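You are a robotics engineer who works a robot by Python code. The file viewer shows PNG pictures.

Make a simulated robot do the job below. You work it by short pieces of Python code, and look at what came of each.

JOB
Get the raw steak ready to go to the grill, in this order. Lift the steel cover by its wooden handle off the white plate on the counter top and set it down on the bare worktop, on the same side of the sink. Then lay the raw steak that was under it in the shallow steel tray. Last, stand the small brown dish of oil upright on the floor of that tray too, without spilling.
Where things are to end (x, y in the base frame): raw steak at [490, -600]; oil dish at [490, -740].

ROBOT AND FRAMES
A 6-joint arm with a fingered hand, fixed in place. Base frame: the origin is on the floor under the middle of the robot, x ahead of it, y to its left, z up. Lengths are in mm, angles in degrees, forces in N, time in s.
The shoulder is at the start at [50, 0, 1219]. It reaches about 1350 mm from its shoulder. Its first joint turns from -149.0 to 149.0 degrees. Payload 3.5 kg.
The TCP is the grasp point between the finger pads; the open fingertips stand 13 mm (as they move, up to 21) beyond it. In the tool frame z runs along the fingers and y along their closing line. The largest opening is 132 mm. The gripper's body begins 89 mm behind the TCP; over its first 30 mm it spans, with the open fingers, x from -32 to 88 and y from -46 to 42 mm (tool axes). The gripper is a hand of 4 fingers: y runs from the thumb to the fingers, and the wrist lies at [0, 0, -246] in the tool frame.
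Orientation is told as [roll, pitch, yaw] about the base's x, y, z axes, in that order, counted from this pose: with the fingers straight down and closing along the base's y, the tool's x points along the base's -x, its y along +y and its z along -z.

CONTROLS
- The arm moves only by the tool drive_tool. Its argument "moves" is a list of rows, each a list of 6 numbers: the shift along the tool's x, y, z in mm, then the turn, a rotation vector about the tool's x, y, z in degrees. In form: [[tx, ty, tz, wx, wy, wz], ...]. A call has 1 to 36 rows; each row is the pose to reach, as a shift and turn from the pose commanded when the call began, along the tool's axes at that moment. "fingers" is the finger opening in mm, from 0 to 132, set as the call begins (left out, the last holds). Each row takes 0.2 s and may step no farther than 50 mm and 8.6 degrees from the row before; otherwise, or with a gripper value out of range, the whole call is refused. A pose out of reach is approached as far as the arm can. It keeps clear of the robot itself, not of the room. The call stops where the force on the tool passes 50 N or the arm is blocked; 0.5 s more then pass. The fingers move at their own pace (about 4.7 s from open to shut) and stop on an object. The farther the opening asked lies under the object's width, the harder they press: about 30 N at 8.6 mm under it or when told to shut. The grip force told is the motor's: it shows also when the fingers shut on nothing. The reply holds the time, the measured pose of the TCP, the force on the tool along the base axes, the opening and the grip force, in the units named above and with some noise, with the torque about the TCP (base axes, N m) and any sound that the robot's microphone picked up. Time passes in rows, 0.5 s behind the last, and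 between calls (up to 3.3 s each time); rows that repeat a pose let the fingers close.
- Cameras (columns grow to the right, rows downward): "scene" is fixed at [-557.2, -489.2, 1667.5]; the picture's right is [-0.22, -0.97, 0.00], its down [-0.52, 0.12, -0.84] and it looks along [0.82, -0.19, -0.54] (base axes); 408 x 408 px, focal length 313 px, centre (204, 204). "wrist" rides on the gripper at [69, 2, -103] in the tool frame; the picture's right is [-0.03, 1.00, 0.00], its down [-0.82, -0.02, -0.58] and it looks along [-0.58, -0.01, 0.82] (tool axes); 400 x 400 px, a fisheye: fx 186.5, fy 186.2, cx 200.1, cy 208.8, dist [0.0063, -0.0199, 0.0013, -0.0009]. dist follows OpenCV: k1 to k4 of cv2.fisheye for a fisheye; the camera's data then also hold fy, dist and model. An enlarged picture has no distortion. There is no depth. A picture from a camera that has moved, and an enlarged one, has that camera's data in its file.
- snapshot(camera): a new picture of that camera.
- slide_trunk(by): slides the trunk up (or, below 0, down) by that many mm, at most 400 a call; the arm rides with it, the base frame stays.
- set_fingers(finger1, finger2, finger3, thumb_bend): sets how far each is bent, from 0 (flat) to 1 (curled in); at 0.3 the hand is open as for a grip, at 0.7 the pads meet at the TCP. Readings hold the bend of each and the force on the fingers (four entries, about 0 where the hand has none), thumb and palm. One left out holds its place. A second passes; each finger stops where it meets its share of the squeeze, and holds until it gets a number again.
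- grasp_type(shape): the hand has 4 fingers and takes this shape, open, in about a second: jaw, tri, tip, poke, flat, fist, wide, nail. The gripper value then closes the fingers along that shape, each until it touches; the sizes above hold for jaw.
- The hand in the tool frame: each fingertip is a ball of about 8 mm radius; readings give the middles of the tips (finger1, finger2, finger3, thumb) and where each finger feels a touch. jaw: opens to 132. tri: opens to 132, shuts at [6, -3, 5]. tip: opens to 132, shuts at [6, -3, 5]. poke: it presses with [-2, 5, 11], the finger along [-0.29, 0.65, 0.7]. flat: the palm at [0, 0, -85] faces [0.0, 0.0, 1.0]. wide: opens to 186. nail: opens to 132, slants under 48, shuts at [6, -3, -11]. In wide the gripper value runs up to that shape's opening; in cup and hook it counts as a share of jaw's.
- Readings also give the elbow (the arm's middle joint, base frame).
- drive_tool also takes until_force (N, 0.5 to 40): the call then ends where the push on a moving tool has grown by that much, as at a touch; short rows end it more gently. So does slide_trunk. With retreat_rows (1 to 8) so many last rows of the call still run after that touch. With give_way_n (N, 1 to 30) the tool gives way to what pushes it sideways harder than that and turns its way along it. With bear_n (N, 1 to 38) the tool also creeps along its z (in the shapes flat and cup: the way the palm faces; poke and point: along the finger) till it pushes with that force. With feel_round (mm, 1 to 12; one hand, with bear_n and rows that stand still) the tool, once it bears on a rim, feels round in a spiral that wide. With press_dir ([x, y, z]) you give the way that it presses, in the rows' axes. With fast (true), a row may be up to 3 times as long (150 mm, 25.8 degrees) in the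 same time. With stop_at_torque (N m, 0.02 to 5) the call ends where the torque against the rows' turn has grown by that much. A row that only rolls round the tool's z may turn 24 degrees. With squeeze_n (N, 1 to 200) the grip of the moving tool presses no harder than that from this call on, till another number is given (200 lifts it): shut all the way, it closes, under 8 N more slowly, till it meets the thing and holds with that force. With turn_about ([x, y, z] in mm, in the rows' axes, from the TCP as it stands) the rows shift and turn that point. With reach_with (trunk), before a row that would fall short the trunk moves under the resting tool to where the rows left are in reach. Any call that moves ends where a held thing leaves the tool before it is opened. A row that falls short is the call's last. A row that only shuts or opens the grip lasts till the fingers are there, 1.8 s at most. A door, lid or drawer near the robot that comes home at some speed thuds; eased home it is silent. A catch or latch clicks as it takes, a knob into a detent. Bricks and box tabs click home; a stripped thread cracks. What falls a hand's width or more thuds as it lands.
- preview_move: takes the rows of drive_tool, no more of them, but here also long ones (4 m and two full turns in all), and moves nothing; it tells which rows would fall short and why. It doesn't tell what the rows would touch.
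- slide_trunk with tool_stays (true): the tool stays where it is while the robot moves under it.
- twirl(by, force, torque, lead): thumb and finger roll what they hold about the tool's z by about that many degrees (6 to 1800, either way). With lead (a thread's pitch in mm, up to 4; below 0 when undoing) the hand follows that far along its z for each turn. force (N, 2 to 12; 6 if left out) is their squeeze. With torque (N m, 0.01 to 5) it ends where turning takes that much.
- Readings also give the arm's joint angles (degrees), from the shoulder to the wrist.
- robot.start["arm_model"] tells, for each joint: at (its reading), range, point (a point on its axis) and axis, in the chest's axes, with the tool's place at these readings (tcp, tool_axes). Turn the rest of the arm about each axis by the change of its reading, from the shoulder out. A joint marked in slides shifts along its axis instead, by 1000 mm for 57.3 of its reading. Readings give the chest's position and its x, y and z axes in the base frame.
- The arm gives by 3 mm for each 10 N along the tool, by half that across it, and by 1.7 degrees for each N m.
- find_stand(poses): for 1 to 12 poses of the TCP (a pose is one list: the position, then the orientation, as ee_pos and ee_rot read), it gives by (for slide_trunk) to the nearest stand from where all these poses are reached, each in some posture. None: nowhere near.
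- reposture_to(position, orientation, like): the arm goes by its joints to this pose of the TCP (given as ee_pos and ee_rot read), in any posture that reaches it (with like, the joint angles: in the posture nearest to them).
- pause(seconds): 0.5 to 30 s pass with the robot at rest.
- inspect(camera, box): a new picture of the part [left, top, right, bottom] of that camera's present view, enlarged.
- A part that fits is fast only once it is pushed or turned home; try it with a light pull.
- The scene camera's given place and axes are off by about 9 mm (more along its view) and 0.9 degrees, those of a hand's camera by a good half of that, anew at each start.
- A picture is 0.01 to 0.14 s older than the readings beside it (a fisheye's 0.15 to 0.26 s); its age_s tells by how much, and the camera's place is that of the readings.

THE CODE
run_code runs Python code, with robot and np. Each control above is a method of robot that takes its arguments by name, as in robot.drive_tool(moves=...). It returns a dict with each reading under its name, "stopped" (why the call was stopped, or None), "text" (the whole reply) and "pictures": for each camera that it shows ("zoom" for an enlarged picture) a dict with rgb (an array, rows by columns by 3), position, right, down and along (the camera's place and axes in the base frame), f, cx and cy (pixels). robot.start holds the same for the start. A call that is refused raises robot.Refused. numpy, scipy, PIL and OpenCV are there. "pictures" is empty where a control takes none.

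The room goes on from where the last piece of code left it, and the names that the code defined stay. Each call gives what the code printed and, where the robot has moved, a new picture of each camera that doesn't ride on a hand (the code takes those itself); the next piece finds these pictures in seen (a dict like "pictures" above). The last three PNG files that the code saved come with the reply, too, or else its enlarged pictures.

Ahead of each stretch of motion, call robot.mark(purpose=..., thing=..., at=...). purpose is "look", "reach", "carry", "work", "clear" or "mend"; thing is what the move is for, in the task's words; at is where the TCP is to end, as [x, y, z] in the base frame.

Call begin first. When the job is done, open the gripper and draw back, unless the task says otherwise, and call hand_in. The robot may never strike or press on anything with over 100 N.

Request:
begin()

```text
The code runs in /workdir/runs/start0.
clock: 0.0
ee_pos: [610.8, -80.8, 972.1]
ee_rot: [0.0, 0.0, 0.1]
wrist_force: [0.6, -0.2, -0.1]
ft_torque: [0.01, 0.0, 0.03]
opening: 132.1
finger_force: 0.1
shape: jaw
bend: [0.3, 0.3, 0.3, 0.3]
finger forces: [0.0, 0.1, 0.0, 0.0, 0.1, 0.1]
fingertips: [[17.8, 73.9, 4.8], [-17.7, 73.8, 5.0], [-17.7, -74.0, 5.1], [18.2, -73.5, 3.9]]
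joint angles: [8.2, 0.0, 2.4, 2.4, 0.0, -90.0, -98.2]
elbow: [508.5, -66.5, 1217.1]
trunk travel left (down, up): [-884.0, 86.0]
chest position: [-0.3, 0.3, 1219.2]
chest axes: [[1.0, 0.0, 0.0], [0.0, 1.0, 0.0], [0.0, 0.0, 1.0]]
at 0 s; pictures: scene
```

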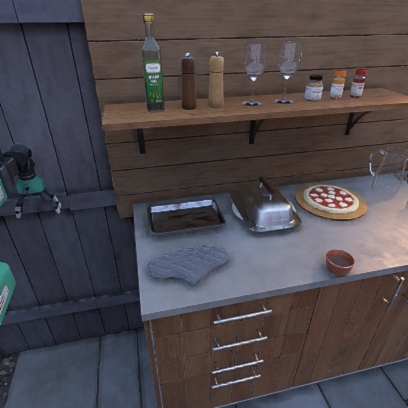

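```python
import numpy as np, cv2
from PIL import Image
s=robot.start
print({k:v for k,v in s.items() if k not in('pictures','text')})
for k,v in s['pictures'].items(): print(k,{a:b for a,b in v.items() if a!='rgb'})
z1=robot.inspect(camera='scene',box=[130,150,408,330])
z2=robot.inspect(camera='scene',box=[220,160,310,250])
z3=robot.inspect(camera='scene',box=[140,170,240,270])
for z in (z1,z2,z3): print({a:(b if a!='rgb' else b.shape) for a,b in z['pictures']['zoom'].items()})
```

```text
{'stopped': None, 'clock': 0.0, 'ee_pos': [610.8, -80.8, 972.1], 'ee_rot': [0.0, 0.0, 0.1], 'wrist_force': [0.6, -0.2, -0.1], 'ft_torque': [0.01, 0.0, 0.03], 'opening': 132.1, 'finger_force': 0.1, 'shape': 'jaw', 'bend': [0.3, 0.3, 0.3, 0.3], 'finger forces': [0.0, 0.1, 0.0, 0.0, 0.1, 0.1], 'fingertips': [[17.8, 73.9, 4.8], [-17.7, 73.8, 5.0], [-17.7, -74.0, 5.1], [18.2, -73.5, 3.9]], 'joint angles': [8.2, 0.0, 2.4, 2.4, 0.0, -90.0, -98.2], 'elbow': [508.5, -66.5, 1217.1], 'trunk travel left (down, up)': [-884.0, 86.0], 'chest position': [-0.3, 0.3, 1219.2], 'chest axes': [[1.0, 0.0, 0.0], [0.0, 1.0, 0.0], [0.0, 0.0, 1.0]], 'arm_model': {'at': [8.25, 0.01, 2.44, 2.44, 0.0, -90.0, -98.25], 'range': [[-147.0, 147.0], [0.0, 0.0], [0.0, 18.0], [0.0, 18.0], [-164.0, 164.0], [-115.0, 115.0], [-172.0, 172.0]], 'point': [[50.0, 0.0, -110.0], [50.0, 0.0, 0.0], [448.5, -57.8, 0.0], [510.5, -66.8, 0.0], [510.5, -66.8, 0.0], [609.5, -81.1, 0.0], [609.5, -81.1, -65.0]], 'axis': [[0.0, 0.0, -1.0], [0.0, 0.0, 0.0], [0.9897, -0.1435, 0.0], [0.9897, -0.1435, 0.0], [0.9897, -0.1435, 0.0], [-0.1435, -0.9897, 0.0], [-0.0001, 0.0, -1.0]], 'slides': [False, False, True, True, False, False, False], 'tcp': [609.4, -81.1, -246.3], 'tool_axes': [[-1.0, 0.0, 0.0001], [0.0, 1.0, 0.0], [-0.0001, 0.0, -1.0]]}}
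scene {'position': array([-557.2, -489.2, 1667.5]), 'right': array([-0.2233, -0.9747,  0.    ]), 'down': array([-0.5218,  0.1196, -0.8446]), 'along': array([ 0.8233, -0.1886, -0.5354]), 'f': 312.8, 'cx': 204.0, 'cy': 204.0, 'age_s': 0.046}
wrist {'position': array([ 541.1,  -80.1, 1076.3]), 'right': array([ 0.0239,  0.9997, -0.0017]), 'down': array([ 0.8164, -0.0184,  0.5772]), 'along': array([ 0.5771, -0.0152, -0.8166]), 'f': 186.5, 'cx': 200.1, 'cy': 208.8, 'fy': 186.2, 'dist': array([ 0.0063, -0.0199,  0.0013, -0.0009]), 'model': 'fisheye', 'age_s': 0.222}
{'position': array([-557.2, -489.2, 1667.5]), 'right': array([-0.2233, -0.9747,  0.    ]), 'down': array([-0.5218,  0.1196, -0.8446]), 'along': array([ 0.8233, -0.1886, -0.5354]), 'f': 459.0, 'cx': 108.6, 'cy': 151.2, 'age_s': 0.046, 'rgb': (408, 408, 3)}
{'position': array([-557.2, -489.2, 1667.5]), 'right': array([-0.2233, -0.9747,  0.    ]), 'down': array([-0.5218,  0.1196, -0.8446]), 'along': array([ 0.8233, -0.1886, -0.5354]), 'f': 1417.9, 'cx': -72.5, 'cy': 199.5, 'age_s': 0.046, 'rgb': (408, 408, 3)}
{'position': array([-557.2, -489.2, 1667.5]), 'right': array([-0.2233, -0.9747,  0.    ]), 'down': array([-0.5218,  0.1196, -0.8446]), 'along': array([ 0.8233, -0.1886, -0.5354]), 'f': 1276.1, 'cx': 261.1, 'cy': 138.7, 'age_s': 0.046, 'rgb': (408, 408, 3)}
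at 0 s; pictures: 002_zoom.png, 003_zoom.png, 004_zoom.png
```

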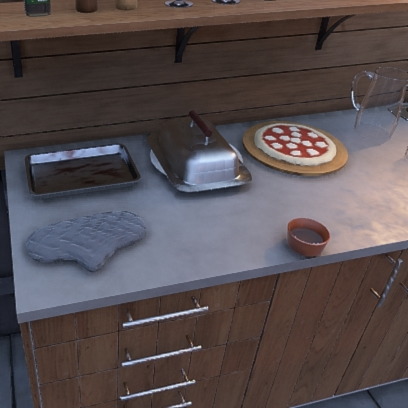

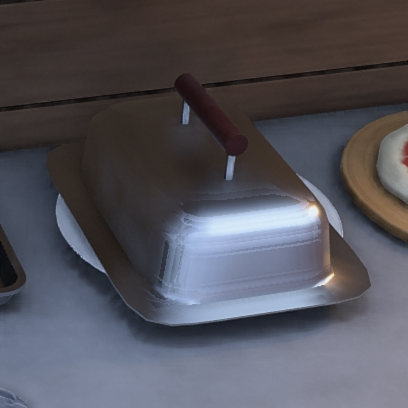

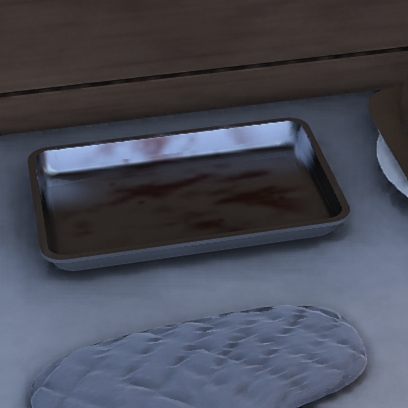

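```python
def save(p,name,scale=2):
    im=Image.fromarray(p['rgb']); im=im.resize((int(im.width*scale),int(im.height*scale)),Image.LANCZOS); im.save(name)
save(s['pictures']['wrist'],'w0.png')
save(s['pictures']['scene'],'s0.png',2.5)
for m in ([[0,0,-100,0,0,0]],[[0,0,-200,0,0,0]],[[0,0,50,0,0,0]],[[100,-600,-80,0,0,0]],[[100,-1000,-80,0,0,0]]):
    r=robot.preview_move(moves=m); print(m, r['text'])
```

```text
[[0, 0, -100, 0, 0, 0]] would fall short: row 1 (row 1: the arm can't take that pose from this posture; short by 101.0 mm and 0.0 degrees; no clear posture reaches the last pose from here; with reach_with the robot looks for a place from which the rows are in reach)
fingertips at the last pose, as now bent (base frame): [[591.0, -7.0, 1068.0], [627.0, -7.0, 1068.0], [627.0, -155.0, 1068.0], [591.0, -155.0, 1068.0]]
[[0, 0, -200, 0, 0, 0]] would fall short: row 1 (row 1: the arm can't take that pose from this posture; short by 201.0 mm and 0.0 degrees; no clear posture reaches the last pose from here; with reach_with the robot looks for a place from which the rows are in reach)
fingertips at the last pose, as now bent (base frame): [[591.0, -7.0, 1168.0], [627.0, -7.0, 1168.0], [627.0, -155.0, 1168.0], [591.0, -155.0, 1168.0]]
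[[0, 0, 50, 0, 0, 0]] would fall short: row 1 (row 1: the arm can't take that pose from this posture; short by 49.0 mm and 0.0 degrees; the last pose is in reach with the trunk moved by -50.0 mm; with reach_with the robot looks for a place from which the rows are in reach)
fingertips at the last pose, as now bent (base frame): [[591.0, -7.0, 918.0], [627.0, -7.0, 918.0], [627.0, -155.0, 918.0], [591.0, -155.0, 918.0]]
[[100, -600, -80, 0, 0, 0]] would fall short: row 1 (row 1: the arm can't take that pose from this posture; short by 602.0 mm and 0.0 degrees; no clear posture reaches the last pose from here; with reach_with the robot looks for a place from which the rows are in reach)
fingertips at the last pose, as now bent (base frame): [[491.0, -607.0, 1048.0], [527.0, -607.0, 1048.0], [527.0, -755.0, 1048.0], [491.0, -755.0, 1048.0]]
[[100, -1000, -80, 0, 0, 0]] would fall short: row 1 (row 1: the arm can't take that pose from this posture; short by 984.0 mm and 0.0 degrees; no clear posture reaches the last pose from here; with reach_with the robot looks for a place from which the rows are in reach)
fingertips at the last pose, as now bent (base frame): [[491.0, -1007.0, 1048.0], [527.0, -1007.0, 1048.0], [527.0, -1155.0, 1048.0], [491.0, -1155.0, 1048.0]]
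at 0 s; pictures: scene, w0.png, s0.png
```

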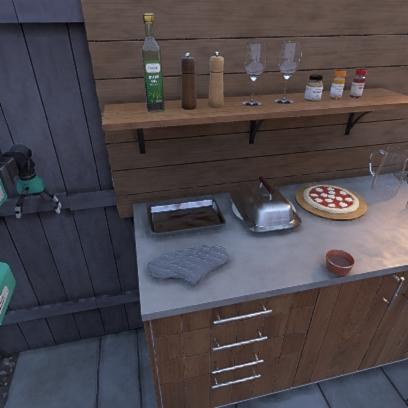

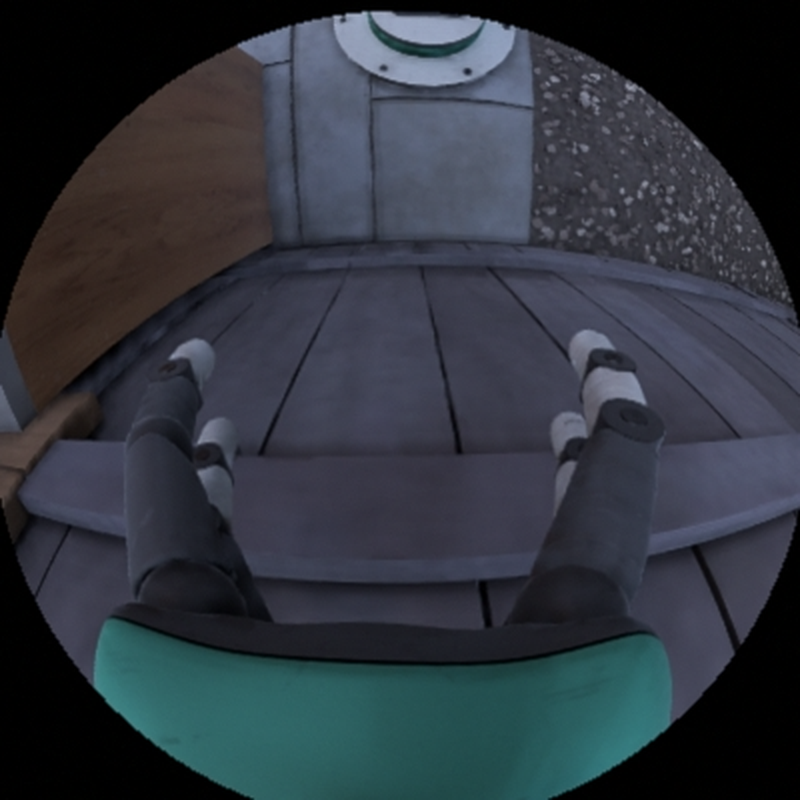

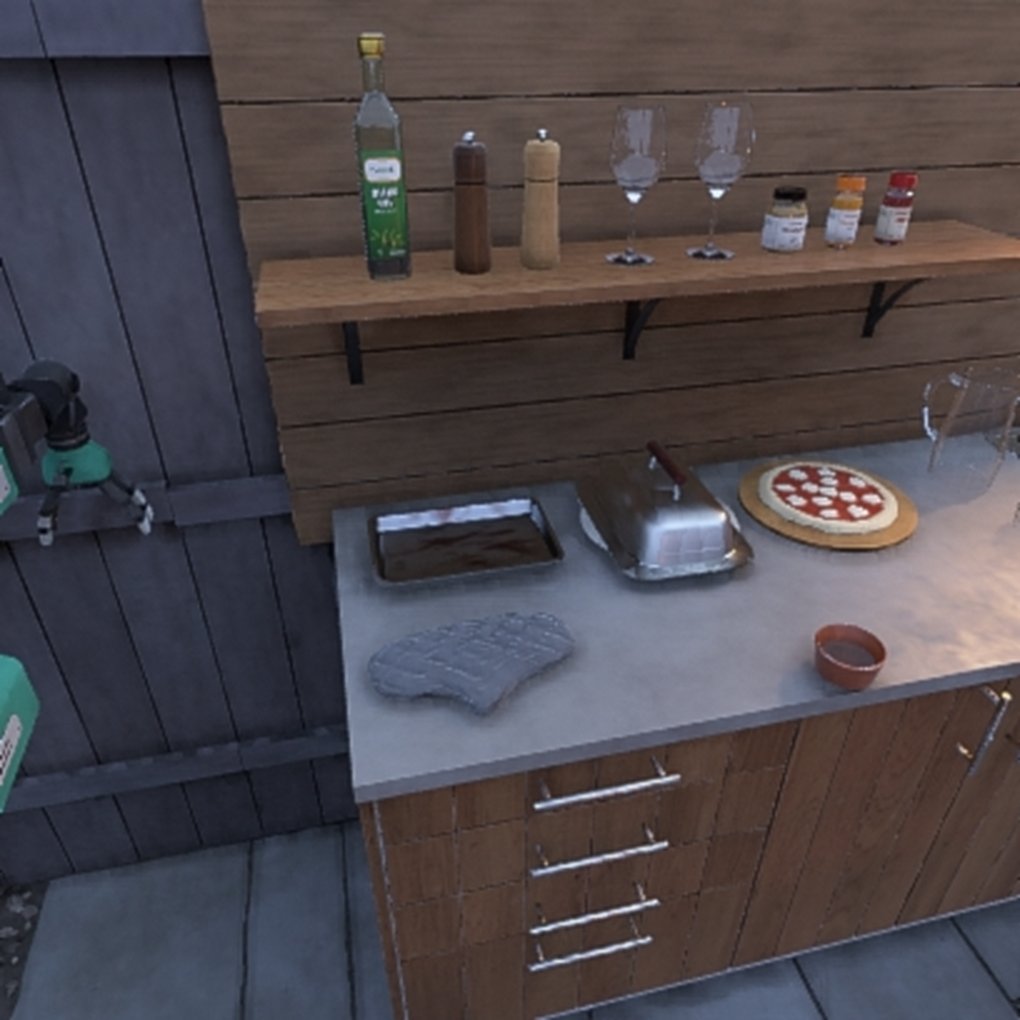

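```python
def zoom(cam,box,name=None,scale=2):
    z=robot.inspect(camera=cam,box=box)['pictures']['zoom']
    if name: save(z,name,scale)
    return z
def ray(p,u,v):
    if p.get('model')=='fisheye':
        K=np.array([[p['f'],0,p['cx']],[0,p['fy'],p['cy']],[0,0,1]])
        xd=(u-p['cx'])/p['f']; yd=(v-p['cy'])/p['fy']; td=np.hypot(xd,yd); t=td
        k=p['dist']
        for i in range(30):
            f=t*(1+k[0]*t**2+k[1]*t**4+k[2]*t**6+k[3]*t**8)-td
            df=1+3*k[0]*t**2+5*k[1]*t**4+7*k[2]*t**6+9*k[3]*t**8
            t-=f/df
        d=np.array([np.sin(t)*xd/max(td,1e-9),np.sin(t)*yd/max(td,1e-9),np.cos(t)])
    else:
        d=np.array([(u-p['cx'])/p['f'],(v-p['cy'])/p['f'],1.])
    d=d[0]*np.array(p['right'])+d[1]*np.array(p['down'])+d[2]*np.array(p['along'])
    return np.array(p['position']),d/np.linalg.norm(d)
def hit(p,u,v,val,ax=2):
    o,d=ray(p,u,v); return o+d*(val-o[ax])/d[ax]
def proj(p,X):
    X=np.atleast_2d(X)-np.array(p['position'])
    c=np.stack([X@p['right'],X@p['down'],X@p['along']],1)
    if p.get('model')=='fisheye':
        r=np.hypot(c[:,0],c[:,1]); t=np.arctan2(r,c[:,2]); k=p['dist']
        td=t*(1+k[0]*t**2+k[1]*t**4+k[2]*t**6+k[3]*t**8)
        return np.stack([p['cx']+p['f']*td*c[:,0]/r,p['cy']+p['fy']*td*c[:,1]/r],1)
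    return np.stack([p['cx']+p['f']*c[:,0]/c[:,2],p['cy']+p['f']*c[:,1]/c[:,2]],1)
def tri(rays):
    A=np.zeros((3,3));b=np.zeros(3)
    for o,d in rays:
        M=np.eye(3)-np.outer(d,d);A+=M;b+=M@o
    X=np.linalg.solve(A,b)
    return X,[float(np.linalg.norm(np.cross(X-o,d))) for o,d in rays]
np.set_printoptions(precision=1,suppress=True)
S0=s['pictures']['scene'];W0=s['pictures']['wrist']
Zc=z2['pictures']['zoom'];Zt=z3['pictures']['zoom']
Zh=zoom('scene',[0,140,85,225],'a.png')
Zs=zoom('scene',[85,90,225,230],'b.png')
Zw=zoom('wrist',[0,160,80,260],'c.png')
print({a:b for a,b in Zw.items() if a!='rgb'})
for z in (880,900,920):
    print(z,[hit(S0,u/2.5,v/2.5,z) for u,v in [(333,511),(354,788),(1019,662),(930,440)]])
    print('tray',[hit(Zt,u,v,z+25) for u,v in [(26,150),(303,116),(353,216),(44,265)]])
```

```text
{'position': array([ 541.1,  -80.1, 1076.3]), 'right': array([ 0.,  1., -0.]), 'down': array([ 0.8, -0. ,  0.6]), 'along': array([ 0.6, -0. , -0.8]), 'f': 93.2, 'cx': 199.8, 'cy': 199.8, 'age_s': 0.222}
880 [array([ 724.5, -442. ,  880. ]), array([  85.8, -443.6,  880. ]), array([   91.8, -1389.5,   880. ]), array([  727.5, -1727.2,   880. ])]
tray [array([ 650.5, -500.4,  905. ]), array([ 652. , -815.6,  905. ]), array([ 451.1, -816.2,  905. ]), array([ 440.2, -502.7,  905. ])]
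900 [array([ 692. , -443.2,  900. ]), array([  69.5, -444.8,  900. ]), array([   75.3, -1366.6,   900. ]), array([  694.8, -1695.7,   900. ])]
tray [array([ 618.8, -500.1,  925. ]), array([ 620.3, -807. ,  925. ]), array([ 424.6, -807.6,  925. ]), array([ 414. , -502.3,  925. ])]
920 [array([ 659.4, -444.4,  920. ]), array([  53.2, -445.9,  920. ]), array([   58.8, -1343.8,   920. ]), array([  662.2, -1664.3,   920. ])]
tray [array([ 587.1, -499.8,  945. ]), array([ 588.6, -798.4,  945. ]), array([ 398.2, -799. ,  945. ]), array([ 387.8, -502. ,  945. ])]
at 0 s; pictures: a.png, b.png, c.png
```

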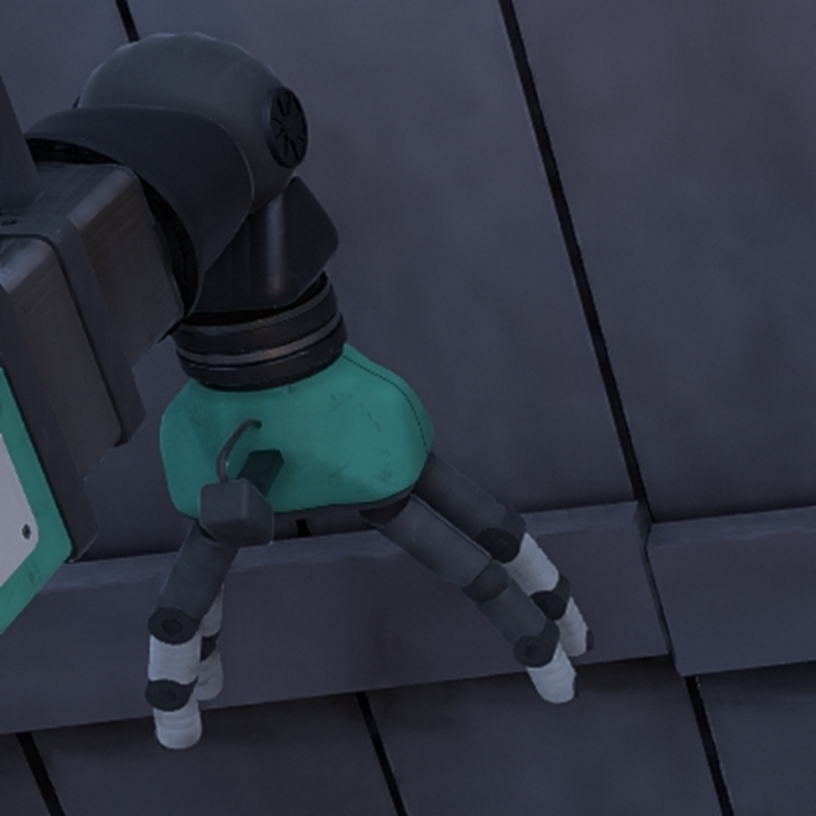

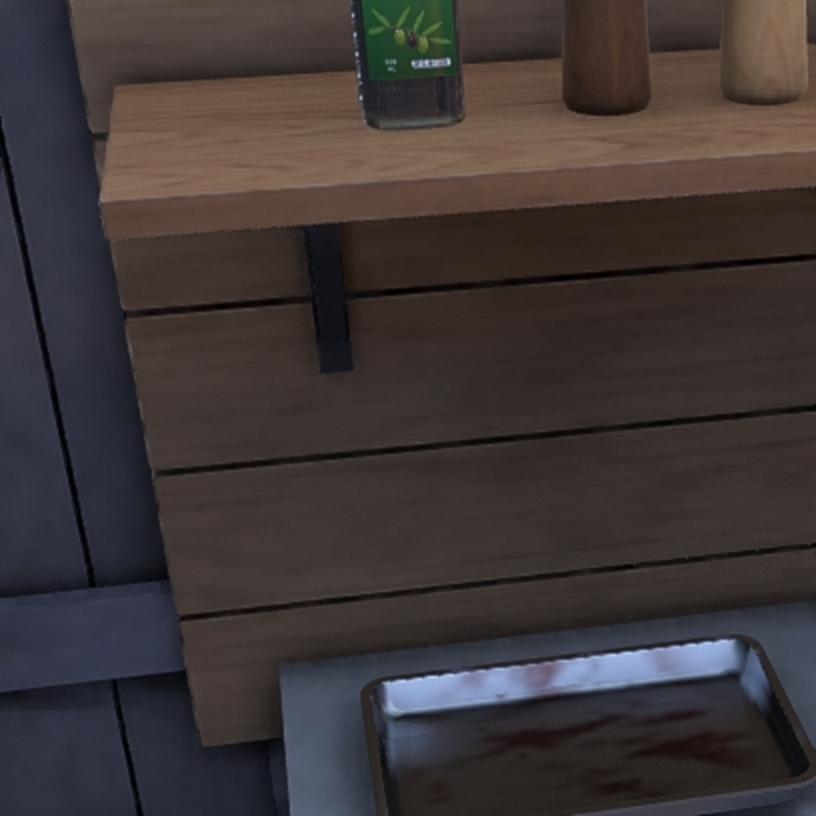

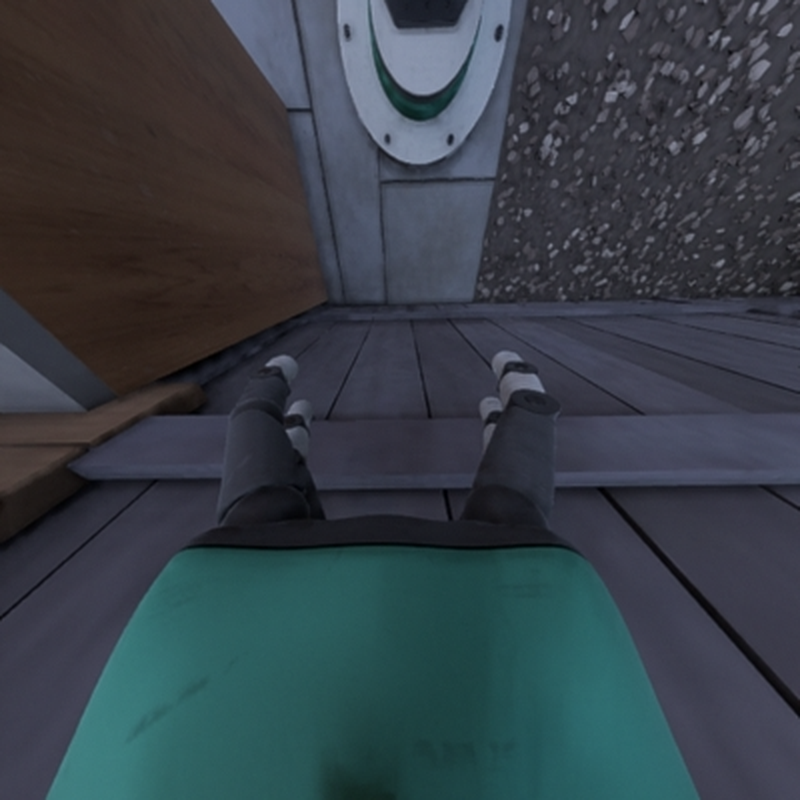

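```python
from scipy.spatial.transform import Rotation as Rot
R0=np.diag([-1.,1,-1])
def Rof(rpy): return Rot.from_euler('xyz',rpy,degrees=True).as_matrix()@R0
def rpyof(R): return Rot.from_matrix(R@R0.T).as_euler('xyz',degrees=True)
P=np.array(s['ee_pos']);R=Rof(s['ee_rot'])
tips=P+np.array(s['fingertips'])@R.T
print(tips, proj(Zh,tips)*2, proj(Zh,[609.5,-81,1219])*2)
print(proj(Zw,tips)*2,proj(W0,tips)*2)
X,e=tri([ray(Zw,87/2,410/2),ray(Zs,140,332)]);print(X,e)
for xw in (X[0],):
    a=hit(Zs,114/2,87/2,xw,0);print('shelf back',a)
    b=hit(Zs,101/2,204/2,a[2]);print('front top',b, hit(Zs,107/2,239/2,b[0],0))
    print('bracket',hit(Zs,336/2,372/2,xw,0),hit(S0,628/2.5,358/2.5,xw,0),hit(S0,867/2.5,337/2.5,xw,0))
print('floor corner',hit(Zw,327/2,302/2,0),hit(Zw,212/2,0,0))
```

```text
[[ 592.9   -6.9  967.3]
 [ 628.4   -7.   967.1]
 [ 628.6 -154.8  967. ]
 [ 592.7 -154.3  968.2]] [[185.1 733.8]
 [207.6 687.3]
 [581.5 644.4]
 [566.5 687.5]] [[199.1 130.3]]
[[517.6 364.8]
 [501.1 408.9]
 [303.9 412.5]
 [285.8 370.1]] [[608.9 356.1]
 [586.1 434.5]
 [223.4 441.4]
 [197.  365. ]]
[ 667.7 -442.7  912.7] [4.129891832400392, 4.129891832400332]
shelf back [ 667.7 -392.8 1357.8]
front top [ 430.9 -394.9 1357.8] [ 430.9 -394.8 1338.8]
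bracket [ 667.7 -510.6 1152.3] [ 667.7 -982.6 1157.2] [  667.7 -1455.4  1157.3]
floor corner [ 676.2 -460.2    0. ] [ -86.7 -595.     0. ]
at 0 s; pictures: none, as the robot has not moved
```

```python
Zc2=zoom('scene',[228,168,304,244],'a.png',2.5)
Zd=zoom('scene',[310,235,370,295],'b.png',2)
Zm=zoom('scene',[135,170,375,330],'c.png',2.5)
H=913
print('flange',[hit(Zc,u,v,H+22) for u,v in [(138,328),(383,295),(42,150)]])
print('plate',[hit(Zc,u,v,H+20) for u,v in [(56,210),(75,250),(105,273),(343,232),(300,176),(328,198)]])
for zz in (1000,1020,1040): print(zz,'posts',[hit(Zc,u,v,zz) for u,v in [(186,124),(230,179)]])
print('mitt',[hit(S0,u/2.5,v/2.5,H+5) for u,v in [(369,670),(485,714),(575,645),(560,620),(520,614),(420,635)]])
print('pizza',[hit(S0,u/2.5,v/2.5,H+10) for u,v in [(739,492),(770,528),(850,549),(918,518),(800,457)]])
print('dish',[hit(S0,u/2.5,v/2.5,H+45) for u,v in [(814,642),(886,654),(847,624),(853,672)]])
```

```text
flange [array([ 332. , -875.2,  935. ]), array([  328.8, -1099.7,   935. ]), array([ 635.1, -882.3,  935. ])]
plate [array([ 526.5, -863.5,  933. ]), array([ 457.9, -860.3,  933. ]), array([ 417.1, -875.3,  933. ]), array([  430.4, -1113.4,   933. ]), array([  532.1, -1118.4,   933. ]), array([  488.2, -1126.9,   933. ])]
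1000 posts [array([ 545.8, -996.4, 1000. ]), array([ 442. , -997.3, 1000. ])]
1020 posts [array([ 512.7, -981.2, 1020. ]), array([ 412.1, -982.1, 1020. ])]
1040 posts [array([ 479.7, -966. , 1040. ]), array([ 382.2, -966.9, 1040. ])]
mitt [array([ 243.7, -476.9,  918. ]), array([ 131.4, -614.4,  918. ]), array([ 229.1, -763.1,  918. ]), array([ 285.6, -757.4,  918. ]), array([ 311.9, -703.5,  918. ]), array([ 298.7, -553.3,  918. ])]
pizza [array([  553.8, -1177.2,   923. ]), array([  431.8, -1173.4,   923. ]), array([  345.4, -1271. ,   923. ]), array([  402.7, -1441.5,   923. ]), array([  650.8, -1358.3,   923. ])]
dish [array([  121.4, -1062. ,   958. ]), array([   79.3, -1141.5,   958. ]), array([  144.2, -1126.2,   958. ]), array([   59.3, -1079.8,   958. ])]
at 0 s; pictures: a.png, b.png, c.png
```

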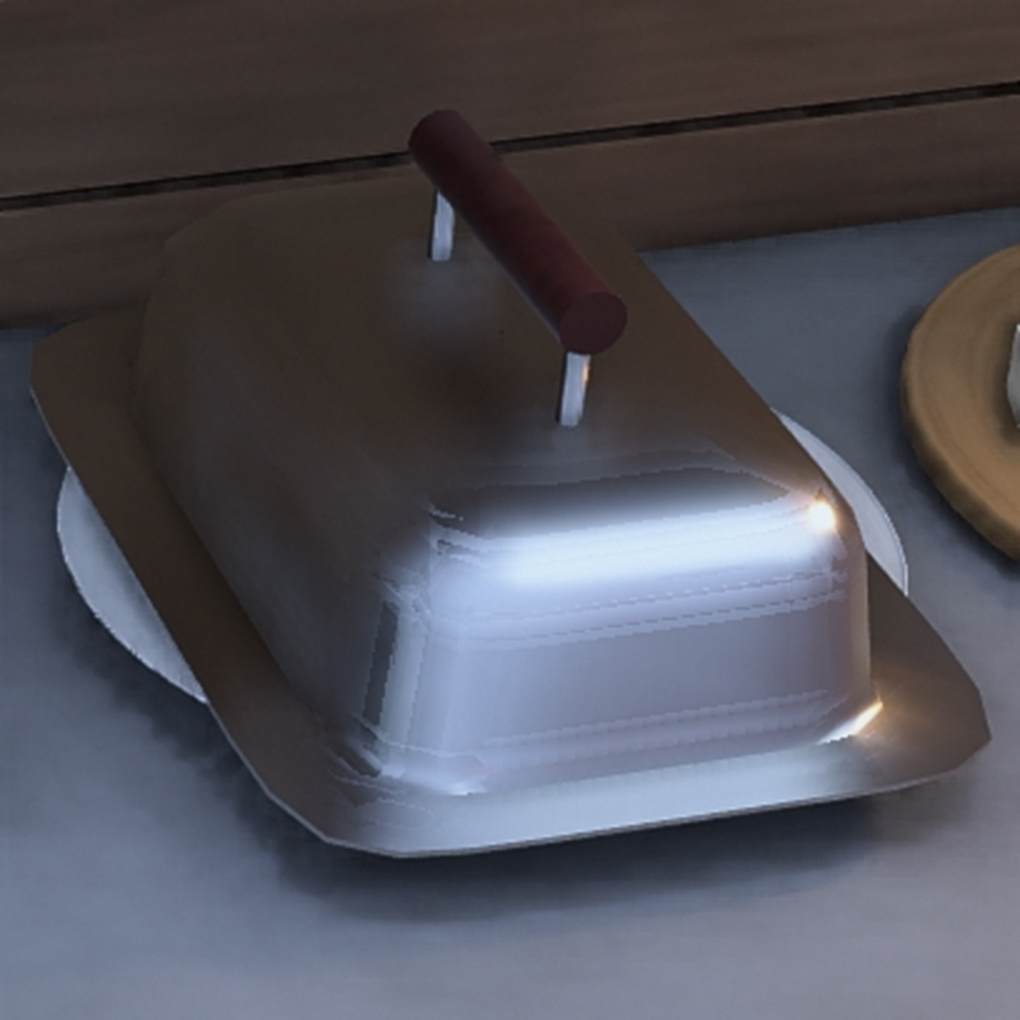

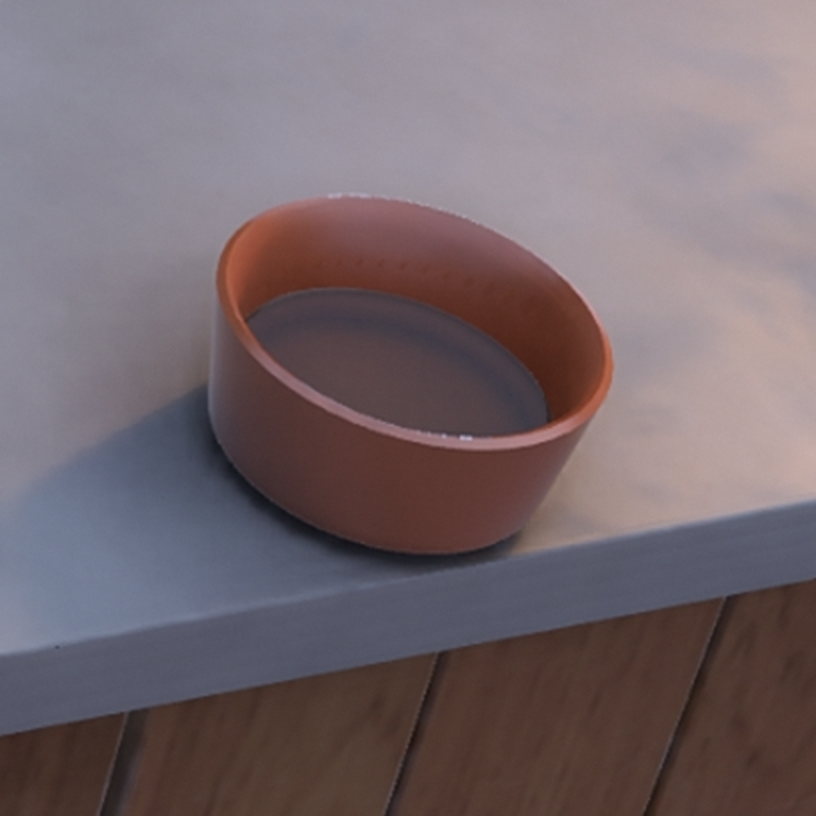

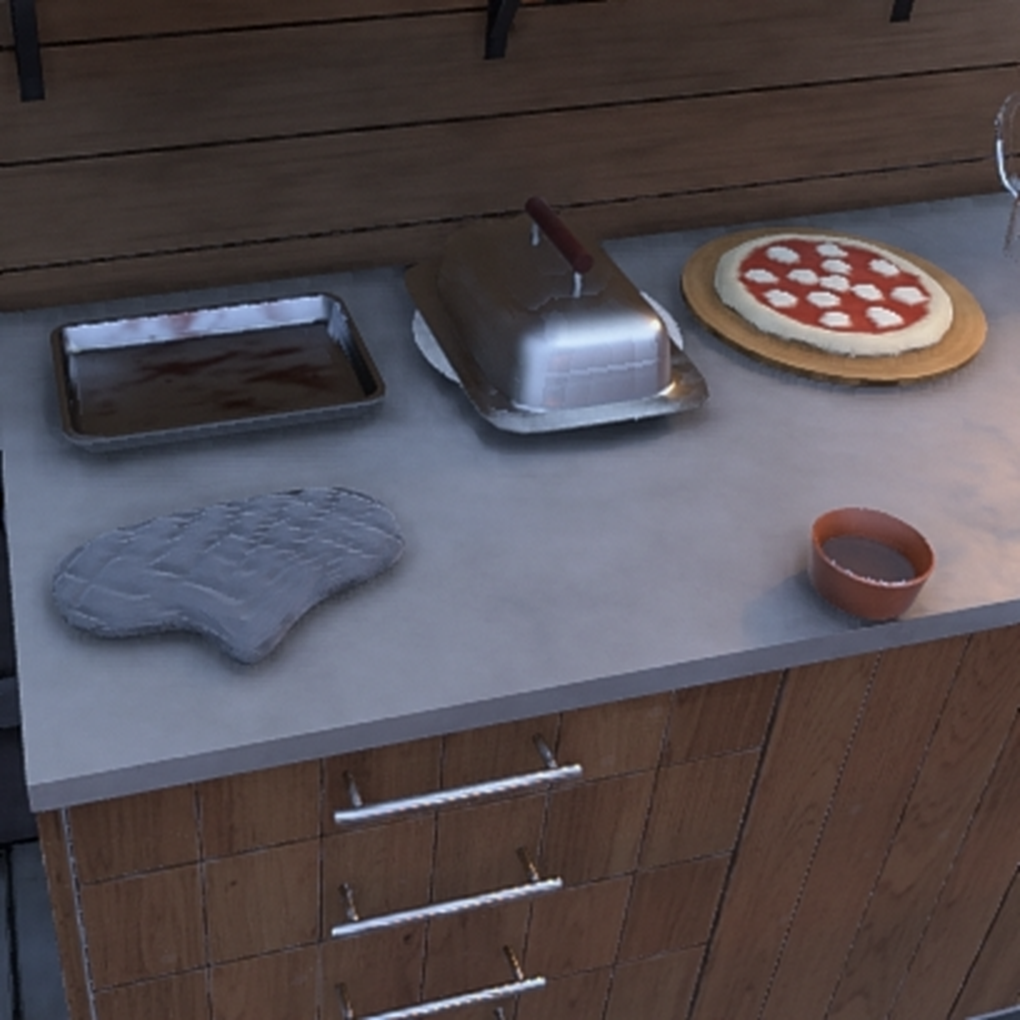

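```python
def RX(a):return Rot.from_euler('x',a,degrees=True).as_matrix()
def RY(a):return Rot.from_euler('y',a,degrees=True).as_matrix()
def RZ(a):return Rot.from_euler('z',a,degrees=True).as_matrix()
Rt0=(RZ(-8.25)@RX(0)@RY(90)@RX(-98.25)).T@R0
LW=246.3
def ik(P,R):
    W=np.array(P)-LW*R[:,2]
    q1=-np.degrees(np.arctan2(W[1],W[0]-50)); rad=np.hypot(W[0]-50,W[1])
    M=RZ(q1)@R@Rt0.T
    a,b,c=Rot.from_matrix(M).as_euler('XYX',degrees=True)
    return dict(q1=round(q1,1),rad=round(rad),Wz=round(W[2],1),Wx=round(W[0]),Wy=round(W[1]),q5=round(a,1),q6=round(-b,1),q7=round(c,1))
print(ik(P,R))
for Pp,rpy in [([480,-990,1045],[-45,0,0]),([200,-910,1023],[-45,0,0]),([200,-910,1023],[-45,0,-20]),([200,-910,1023],[-45,0,20]),([102,-1102,940],[0,0,-90]),([490,-740,940],[0,0,-90])]:
    print(Pp,rpy,Rof(rpy)[:,2],ik(Pp,Rof(rpy)))
# outlines
mitt=np.array([hit(Zm,u/2.5,v/2.5,H+6)[:2] for u,v in [(52,590),(65,625),(110,638),(190,632),(225,655),(252,665),(280,640),(320,600),(380,578),(403,555),(402,525),(375,497),(335,487),(270,492),(200,507),(130,527),(75,552)]])
print(mitt)
fl=np.array([hit(Zc2,u/2.5,v/2.5,H+22)[:2] for u,v in [(75,322),(35,345),(30,385),(268,792),(328,842),(400,857),(945,775),(990,740),(980,690)]])
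print(fl)
pl=np.array([hit(Zc2,u/2.5,v/2.5,H+21)[:2] for u,v in [(68,467),(57,515),(72,580),(115,640),(160,675),(205,702),(778,410),(840,462),(890,522),(907,580)]])
def circ(p):
    A=np.c_[2*p,np.ones(len(p))];b=(p**2).sum(1);c=np.linalg.lstsq(A,b,rcond=None)[0];r=np.sqrt(c[2]+c[0]**2+c[1]**2);return c[:2],round(r,1),np.linalg.norm(p-c[:2],axis=1)-r
print(circ(pl))
rim=[(217,280),(240,228),(290,201),(350,195),(430,207),(510,240),(575,290),(612,365),(595,412),(540,443),(470,450),(390,438),(310,402),(245,345)]
for hh in (40,45,50): print(hh,circ(np.array([hit(Zd,u/2,v/2,H+hh)[:2] for u,v in rim])))
print(circ(np.array([hit(Zd,u/2,v/2,H+3)[:2] for u,v in [(222,450),(260,490),(320,528),(380,548),(440,554),(490,547),(520,530)]])))
for yy in (-985,-990,-995): print([hit(Zc2,u/2.5,v/2.5,yy,1) for u,v in [(594,322),(438,138),(570,424),(440,258)]])
```

```text
{'q1': np.float64(8.2), 'rad': 567, 'Wz': np.float64(1218.4), 'Wx': 611, 'Wy': -81, 'q5': np.float64(-0.0), 'q6': np.float64(-90.0), 'q7': np.float64(-98.3)}
[480, -990, 1045] [-45, 0, 0] [ 0.  -0.7 -0.7] {'q1': np.float64(62.2), 'rad': 922, 'Wz': np.float64(1219.2), 'Wx': 480, 'Wy': -816, 'q5': np.float64(-25.0), 'q6': np.float64(-51.3), 'q7': np.float64(-143.3)}
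[200, -910, 1023] [-45, 0, 0] [ 0.  -0.7 -0.7] {'q1': np.float64(78.5), 'rad': 751, 'Wz': np.float64(1197.2), 'Wx': 200, 'Wy': -736, 'q5': np.float64(-11.3), 'q6': np.float64(-46.1), 'q7': np.float64(-163.9)}
[200, -910, 1023] [-45, 0, -20] [-0.2 -0.7 -0.7] {'q1': np.float64(74.3), 'rad': 775, 'Wz': np.float64(1197.2), 'Wx': 260, 'Wy': -746, 'q5': np.float64(-30.3), 'q6': np.float64(-54.9), 'q7': np.float64(-134.6)}
[200, -910, 1023] [-45, 0, 20] [ 0.2 -0.7 -0.7] {'q1': np.float64(83.1), 'rad': 752, 'Wz': np.float64(1197.2), 'Wx': 140, 'Wy': -746, 'q5': np.float64(12.8), 'q6': np.float64(-46.5), 'q7': np.float64(161.8)}
[102, -1102, 940] [0, 0, -90] [ 0.  0. -1.] {'q1': np.float64(87.3), 'rad': 1103, 'Wz': np.float64(1186.3), 'Wx': 102, 'Wy': -1102, 'q5': np.float64(0.0), 'q6': np.float64(-90.0), 'q7': np.float64(-87.3)}
[490, -740, 940] [0, 0, -90] [ 0.  0. -1.] {'q1': np.float64(59.3), 'rad': 861, 'Wz': np.float64(1186.3), 'Wx': 490, 'Wy': -740, 'q5': np.float64(-0.0), 'q6': np.float64(-90.0), 'q7': np.float64(-59.3)}
[[ 238.9 -475.4]
 [ 198.5 -482.3]
 [ 177.3 -514.6]
 [ 169.8 -574.8]
 [ 140.9 -596.7]
 [ 126.7 -614.4]
 [ 146.5 -640.1]
 [ 180.8 -679.8]
 [ 193.9 -732.6]
 [ 215.5 -758.3]
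 [ 250.9 -768.2]
 [ 290.8 -755.9]
 [ 311.5 -725.6]
 [ 317.6 -668.9]
 [ 311.6 -606.3]
 [ 299.5 -544.8]
 [ 279.  -497. ]]
[[  640.3  -904.8]
 [  628.3  -886.7]
 [  603.1  -877.2]
 [  366.6  -877.6]
 [  339.9  -886.2]
 [  328.7  -903.8]
 [  330.1 -1074.2]
 [  343.2 -1095.5]
 [  367.4 -1104.9]]
(array([ 484.5, -990.3]), np.float64(134.5), array([-0.7, -0.5, -0. ,  0.8,  0.3,  0. ,  1.8, -1. , -0.3, -0.5]))
40 (array([  108. , -1109.6]), np.float64(45.8), array([-0.3, -0.2,  0.4,  0.3,  0.2, -0.1, -0.3, -0.1, -0. , -0. ,  0. ,
        0.7,  0.1, -0.6]))
45 (array([  103.4, -1105.2]), np.float64(45.5), array([-0.3, -0.2,  0.4,  0.3,  0.2, -0.1, -0.3, -0.1, -0. , -0. ,  0. ,
        0.7,  0.1, -0.6]))
50 (array([   98.7, -1100.9]), np.float64(45.2), array([-0.3, -0.2,  0.4,  0.3,  0.2, -0.1, -0.3, -0.1, -0. , -0. ,  0. ,
        0.7,  0.1, -0.6]))
(array([  105.4, -1107.5]), np.float64(39.9), array([ 0.2, -0.3, -0. ,  0.1,  0. ,  0.2, -0.2]))
[array([ 413.4, -985. , 1053.1]), array([ 534.9, -985. , 1051.3]), array([ 419.9, -985. , 1014.4]), array([ 523.5, -985. , 1014.2])]
[array([ 423.2, -990. , 1046.9]), array([ 545.9, -990. , 1045.1]), array([ 429.8, -990. , 1007.8]), array([ 534.4, -990. , 1007.7])]
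[array([ 433. , -995. , 1040.7]), array([ 556.9, -995. , 1038.9]), array([ 439.6, -995. , 1001.2]), array([ 545.3, -995. , 1001.1])]
at 0 s; pictures: none, as the robot has not moved
```

```python
Zb=zoom('scene',[325,85,405,165],'a.png',2)
Zb2=zoom('scene',[225,95,295,165],'b.png',2)
```

```text
at 0 s; pictures: a.png, b.png
```

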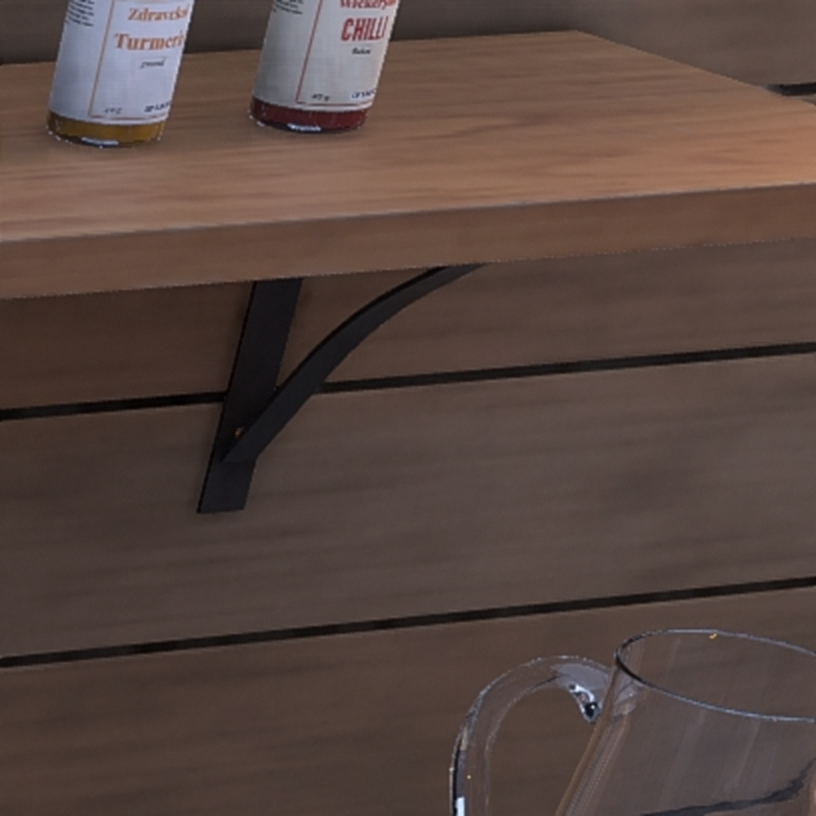

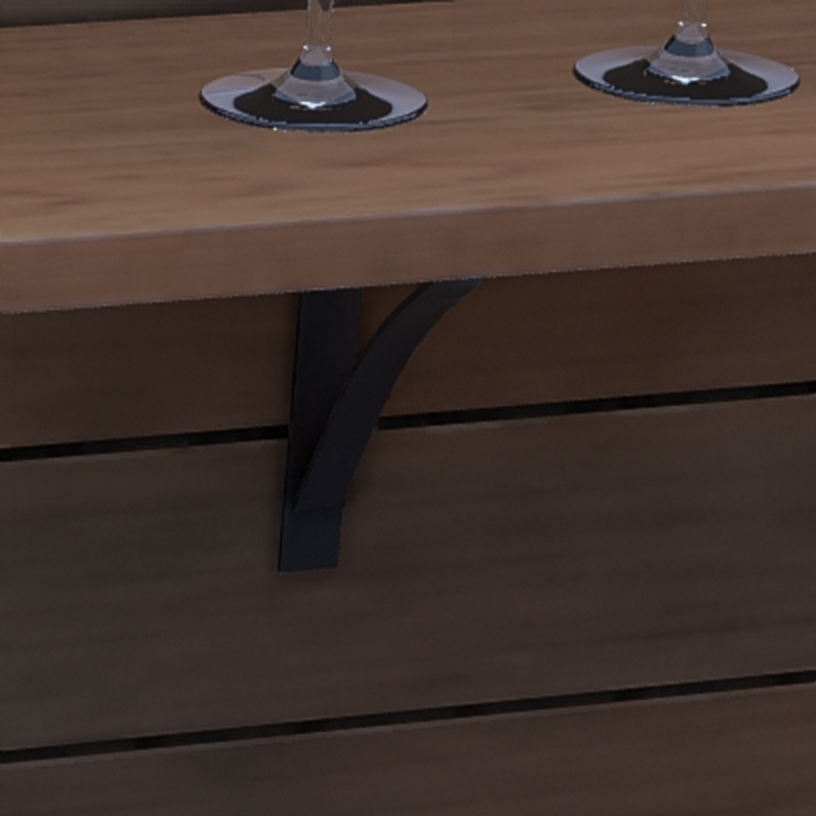

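```python
from scipy.interpolate import CubicSpline, PchipInterpolator
import re, ast
print([hit(Zb,u/2,v/2,-1455,1) for u,v in [(222,511),(238,461),(300,385),(370,315),(462,267)]])
cmd={'P':np.array([609.2,-80.9,972.9]),'R':R0.copy()}
def Wof(P,R): return np.array(P)-LW*R[:,2]
def plan(wps,vmax=45,wmax=7.0,ramp=3):
    """wps: list of (Wx,Wy,roll,pitch,yaw); wrist height stays"""
    W0_=Wof(cmd['P'],cmd['R']); pts=np.array([[W0_[0],W0_[1],*rpyof(cmd['R'])]]+[list(w) for w in wps],float)
    d=np.linalg.norm(np.diff(pts,axis=0)*[1,1,4,4,3],axis=1); t=np.r_[0,np.cumsum(d)]
    sp=PchipInterpolator(t,pts) if len(pts)>2 else (lambda x: pts[0]+np.outer(np.atleast_1d(x)/t[-1],pts[1]-pts[0]))
    tt=np.linspace(0,t[-1],400); q=sp(tt)
    def pose(v):
        R=Rof(v[2:]); return np.array([v[0],v[1],W0_[2]])+LW*R[:,2],R
    ps=[pose(v) for v in q]
    c=np.r_[0,np.cumsum([max(np.linalg.norm(a[0]-b[0])/vmax,np.degrees(Rot.from_matrix(a[1].T@b[1]).magnitude())/wmax) for a,b in zip(ps[:-1],ps[1:])])]
    n=1
    while True:
        v=np.array([min(1,(i+1)/(ramp+1),(n-i)/(ramp+1)) for i in range(n)])
        if v.sum()>=c[-1]: break
        n+=1
    u=np.cumsum(v)/v.sum()*c[-1]
    return [pose(v) for v in sp(np.interp(u,c,tt))]
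def rows(poses):
    return [[float(x) for x in (*(cmd['R'].T@(P-cmd['P'])),*Rot.from_matrix(cmd['R'].T@R).as_rotvec(degrees=True))] for P,R in poses]
def brief(r):
    print({k:v for k,v in r.items() if k not in('pictures','text','chest axes','elbow')})
def go(poses,**kw):
    r=robot.drive_tool(moves=rows(poses),**kw)
    if r['stopped'] is None: cmd['P'],cmd['R']=poses[-1][0].copy(),poses[-1][1].copy()
    else: cmd['P'],cmd['R']=np.array(r['ee_pos']),Rof(r['ee_rot'])
    brief(r); return r
def still(n,**kw): return go([(cmd['P'],cmd['R'])]*n,**kw)
def cmdtips():
    t=robot.preview_move(moves=[[0,0,0,0,0,0]])['text']; return t
def wp(Pxy,rpy):
    R=Rof(rpy); return (Pxy[0]-LW*R[0,2],Pxy[1]-LW*R[1,2],*rpy)
ps=plan([(462,-400,-45,0,0),(484,-715,-57,0,0)])
for P_,R_ in ps: print(P_,rpyof(R_),{k:float(v) for k,v in ik(P_,R_).items()})
print(robot.preview_move(moves=rows(ps))['text'])
```

```text
[array([  666.9, -1455. ,  1156.2]), array([  664.7, -1455. ,  1180.5]), array([  637.4, -1455. ,  1224.2]), array([  606. , -1455. ,  1264.2]), array([  561., -1455.,  1297.])]
[604.8 -90.9 972.9] [-1.1  0.   0. ] {'q1': 8.8, 'rad': 561.0, 'Wz': 1219.2, 'Wx': 605.0, 'Wy': -86.0, 'q5': -1.1, 'q6': -89.8, 'q7': -98.8}
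[ 595.9 -110.9  973.3] [-3.4  0.   0. ] {'q1': 10.0, 'rad': 554.0, 'Wz': 1219.2, 'Wx': 596.0, 'Wy': -96.0, 'q5': -3.3, 'q6': -89.4, 'q7': -100.0}
[ 582.9 -141.   974.6] [-6.7  0.   0. ] {'q1': 11.9, 'rad': 545.0, 'Wz': 1219.2, 'Wx': 583.0, 'Wy': -112.0, 'q5': -6.5, 'q6': -88.6, 'q7': -101.8}
[ 566.  -181.3  977.4] [-11.   0.   0.] {'q1': 14.6, 'rad': 533.0, 'Wz': 1219.2, 'Wx': 566.0, 'Wy': -134.0, 'q5': -10.7, 'q6': -87.2, 'q7': -104.3}
[ 549.7 -221.7  981.6] [-15.3   0.    0. ] {'q1': 17.4, 'rad': 524.0, 'Wz': 1219.2, 'Wx': 550.0, 'Wy': -157.0, 'q5': -14.6, 'q6': -85.5, 'q7': -106.8}
[ 534.1 -262.2  986.9] [-19.4   0.    0. ] {'q1': 20.4, 'rad': 517.0, 'Wz': 1219.2, 'Wx': 534.0, 'Wy': -180.0, 'q5': -18.3, 'q6': -83.3, 'q7': -109.4}
[ 519.3 -302.9  993.2] [-23.4   0.    0. ] {'q1': 23.6, 'rad': 512.0, 'Wz': 1219.2, 'Wx': 519.0, 'Wy': -205.0, 'q5': -21.7, 'q6': -80.8, 'q7': -111.8}
[ 505.6 -343.8 1000.4] [-27.4   0.    0. ] {'q1': 26.9, 'rad': 511.0, 'Wz': 1219.2, 'Wx': 506.0, 'Wy': -231.0, 'q5': -24.8, 'q6': -78.0, 'q7': -114.2}
[ 493.  -385.  1008.3] [-31.1   0.    0. ] {'q1': 30.2, 'rad': 513.0, 'Wz': 1219.2, 'Wx': 493.0, 'Wy': -258.0, 'q5': -27.6, 'q6': -74.9, 'q7': -116.5}
[ 482.  -426.5 1016.7] [-34.7   0.    0. ] {'q1': 33.5, 'rad': 518.0, 'Wz': 1219.2, 'Wx': 482.0, 'Wy': -286.0, 'q5': -30.0, 'q6': -71.7, 'q7': -118.6}
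[ 472.8 -468.4 1025.3] [-38.1   0.    0. ] {'q1': 36.8, 'rad': 528.0, 'Wz': 1219.2, 'Wx': 473.0, 'Wy': -317.0, 'q5': -32.1, 'q6': -68.3, 'q7': -120.5}
[ 466.1 -510.9 1033.7] [-41.2   0.    0. ] {'q1': 40.0, 'rad': 543.0, 'Wz': 1219.2, 'Wx': 466.0, 'Wy': -349.0, 'q5': -33.8, 'q6': -65.0, 'q7': -122.3}
[ 462.5 -553.7 1041.6] [-43.9   0.    0. ] {'q1': 42.9, 'rad': 563.0, 'Wz': 1219.2, 'Wx': 462.0, 'Wy': -383.0, 'q5': -35.2, 'q6': -61.9, 'q7': -123.8}
[ 462.  -596.9 1048.7] [-46.2   0.    0. ] {'q1': 45.5, 'rad': 588.0, 'Wz': 1219.2, 'Wx': 462.0, 'Wy': -419.0, 'q5': -36.1, 'q6': -59.0, 'q7': -125.2}
[ 462.2 -640.1 1055.5] [-48.4   0.    0. ] {'q1': 47.9, 'rad': 615.0, 'Wz': 1219.2, 'Wx': 462.0, 'Wy': -456.0, 'q5': -37.0, 'q6': -56.3, 'q7': -126.3}
[ 462.7 -683.4 1062.2] [-50.4   0.    0. ] {'q1': 50.1, 'rad': 643.0, 'Wz': 1219.2, 'Wx': 463.0, 'Wy': -494.0, 'q5': -37.8, 'q6': -53.8, 'q7': -127.3}
[ 463.9 -726.7 1068.5] [-52.3   0.    0. ] {'q1': 52.1, 'rad': 674.0, 'Wz': 1219.2, 'Wx': 464.0, 'Wy': -532.0, 'q5': -38.4, 'q6': -51.4, 'q7': -128.2}
[ 466.  -770.  1074.1] [-53.9   0.    0. ] {'q1': 53.9, 'rad': 706.0, 'Wz': 1219.2, 'Wx': 466.0, 'Wy': -571.0, 'q5': -38.9, 'q6': -49.2, 'q7': -129.0}
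[ 469.2 -813.4 1078.8] [-55.3   0.    0. ] {'q1': 55.5, 'rad': 741.0, 'Wz': 1219.2, 'Wx': 469.0, 'Wy': -611.0, 'q5': -39.2, 'q6': -47.3, 'q7': -129.7}
[ 473.8 -856.8 1082.4] [-56.3   0.    0. ] {'q1': 57.0, 'rad': 778.0, 'Wz': 1219.2, 'Wx': 474.0, 'Wy': -652.0, 'q5': -39.2, 'q6': -45.8, 'q7': -130.5}
[ 478.4 -889.2 1084.2] [-56.8   0.    0. ] {'q1': 57.9, 'rad': 806.0, 'Wz': 1219.2, 'Wx': 478.0, 'Wy': -683.0, 'q5': -39.0, 'q6': -44.9, 'q7': -131.2}
[ 482.  -910.8 1084.9] [-57.   0.   0.] {'q1': 58.5, 'rad': 826.0, 'Wz': 1219.2, 'Wx': 482.0, 'Wy': -704.0, 'q5': -38.8, 'q6': -44.4, 'q7': -131.6}
[ 484.  -921.6 1085.1] [-57.   0.   0.] {'q1': 58.7, 'rad': 836.0, 'Wz': 1219.2, 'Wx': 484.0, 'Wy': -715.0, 'q5': -38.6, 'q6': -44.2, 'q7': -131.9}
would fall short: row 16 (row 16: the arm can't take that pose from this posture; short by 22.0 mm and 1.0 degrees; another posture of the arm reaches the last pose; with reach_with the robot looks for a place from which the rows are in reach)
fingertips at the last pose, as now bent (base frame): [[466.0, -886.0, 1020.0], [502.0, -886.0, 1020.0], [502.0, -966.0, 1144.0], [466.0, -966.0, 1144.0]]
at 0 s; pictures: scene
```

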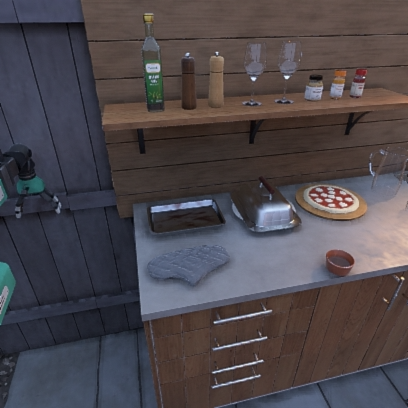

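```python
r=robot.preview_move(moves=rows(ps)); print({k:v for k,v in r.items() if k not in('pictures',)})
for wps,kw in [([(462,-400,-45,0,0),(484,-715,-57,0,0)],dict(vmax=35)),([(462,-400,-45,0,0),(484,-715,-57,0,0)],dict(vmax=30)),([(484,-715,-57,0,0)],dict(vmax=45)),([(490,-400,-45,0,0),(484,-715,-57,0,0)],dict(vmax=40))]:
    p_=plan(wps,**kw); print(len(p_),robot.preview_move(moves=rows(p_))['text'])
```

```text
{'stopped': None, 'text': "would fall short: row 16 (row 16: the arm can't take that pose from this posture; short by 22.0 mm and 1.0 degrees; another posture of the arm reaches the last pose; with reach_with the robot looks for a place from which the rows are in reach)\nfingertips at the last pose, as now bent (base frame): [[466.0, -886.0, 1020.0], [502.0, -886.0, 1020.0], [502.0, -966.0, 1144.0], [466.0, -966.0, 1144.0]]", 'would fall short': "row 16 (row 16: the arm can't take that pose from this posture; short by 22.0 mm and 1.0 degrees; another posture of the arm reaches the last pose; with reach_with the robot looks for a place from which the rows are in reach)", 'fingertips at the last pose, as now bent (base frame)': [[466.0, -886.0, 1020.0], [502.0, -886.0, 1020.0], [502.0, -966.0, 1144.0], [466.0, -966.0, 1144.0]]}
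29 would fall short: row 16 (row 16: the arm can't take that pose from this posture; short by 12.0 mm and 0.0 degrees; another posture of the arm reaches the last pose; with reach_with the robot looks for a place from which the rows are in reach)
fingertips at the last pose, as now bent (base frame): [[466.0, -886.0, 1020.0], [502.0, -886.0, 1020.0], [502.0, -966.0, 1144.0], [466.0, -966.0, 1144.0]]
33 every row is in reach
fingertips at the last pose, as now bent (base frame): [[466.0, -886.0, 1020.0], [502.0, -886.0, 1020.0], [502.0, -966.0, 1144.0], [466.0, -966.0, 1144.0]]
23 would fall short: row 16, 17 (row 16: the arm can't take that pose from this posture; short by 22.0 mm and 1.0 degrees; another posture of the arm reaches the last pose; with reach_with the robot looks for a place from which the rows are in reach)
fingertips at the last pose, as now bent (base frame): [[466.0, -886.0, 1020.0], [502.0, -886.0, 1020.0], [502.0, -966.0, 1144.0], [466.0, -966.0, 1144.0]]
25 would fall short: row 16 (row 16: the arm can't take that pose from this posture; short by 10.0 mm and 0.0 degrees; another posture of the arm reaches the last pose; with reach_with the robot looks for a place from which the rows are in reach)
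fingertips at the last pose, as now bent (base frame): [[466.0, -886.0, 1020.0], [502.0, -886.0, 1020.0], [502.0, -966.0, 1144.0], [466.0, -966.0, 1144.0]]
at 0 s; pictures: scene
```

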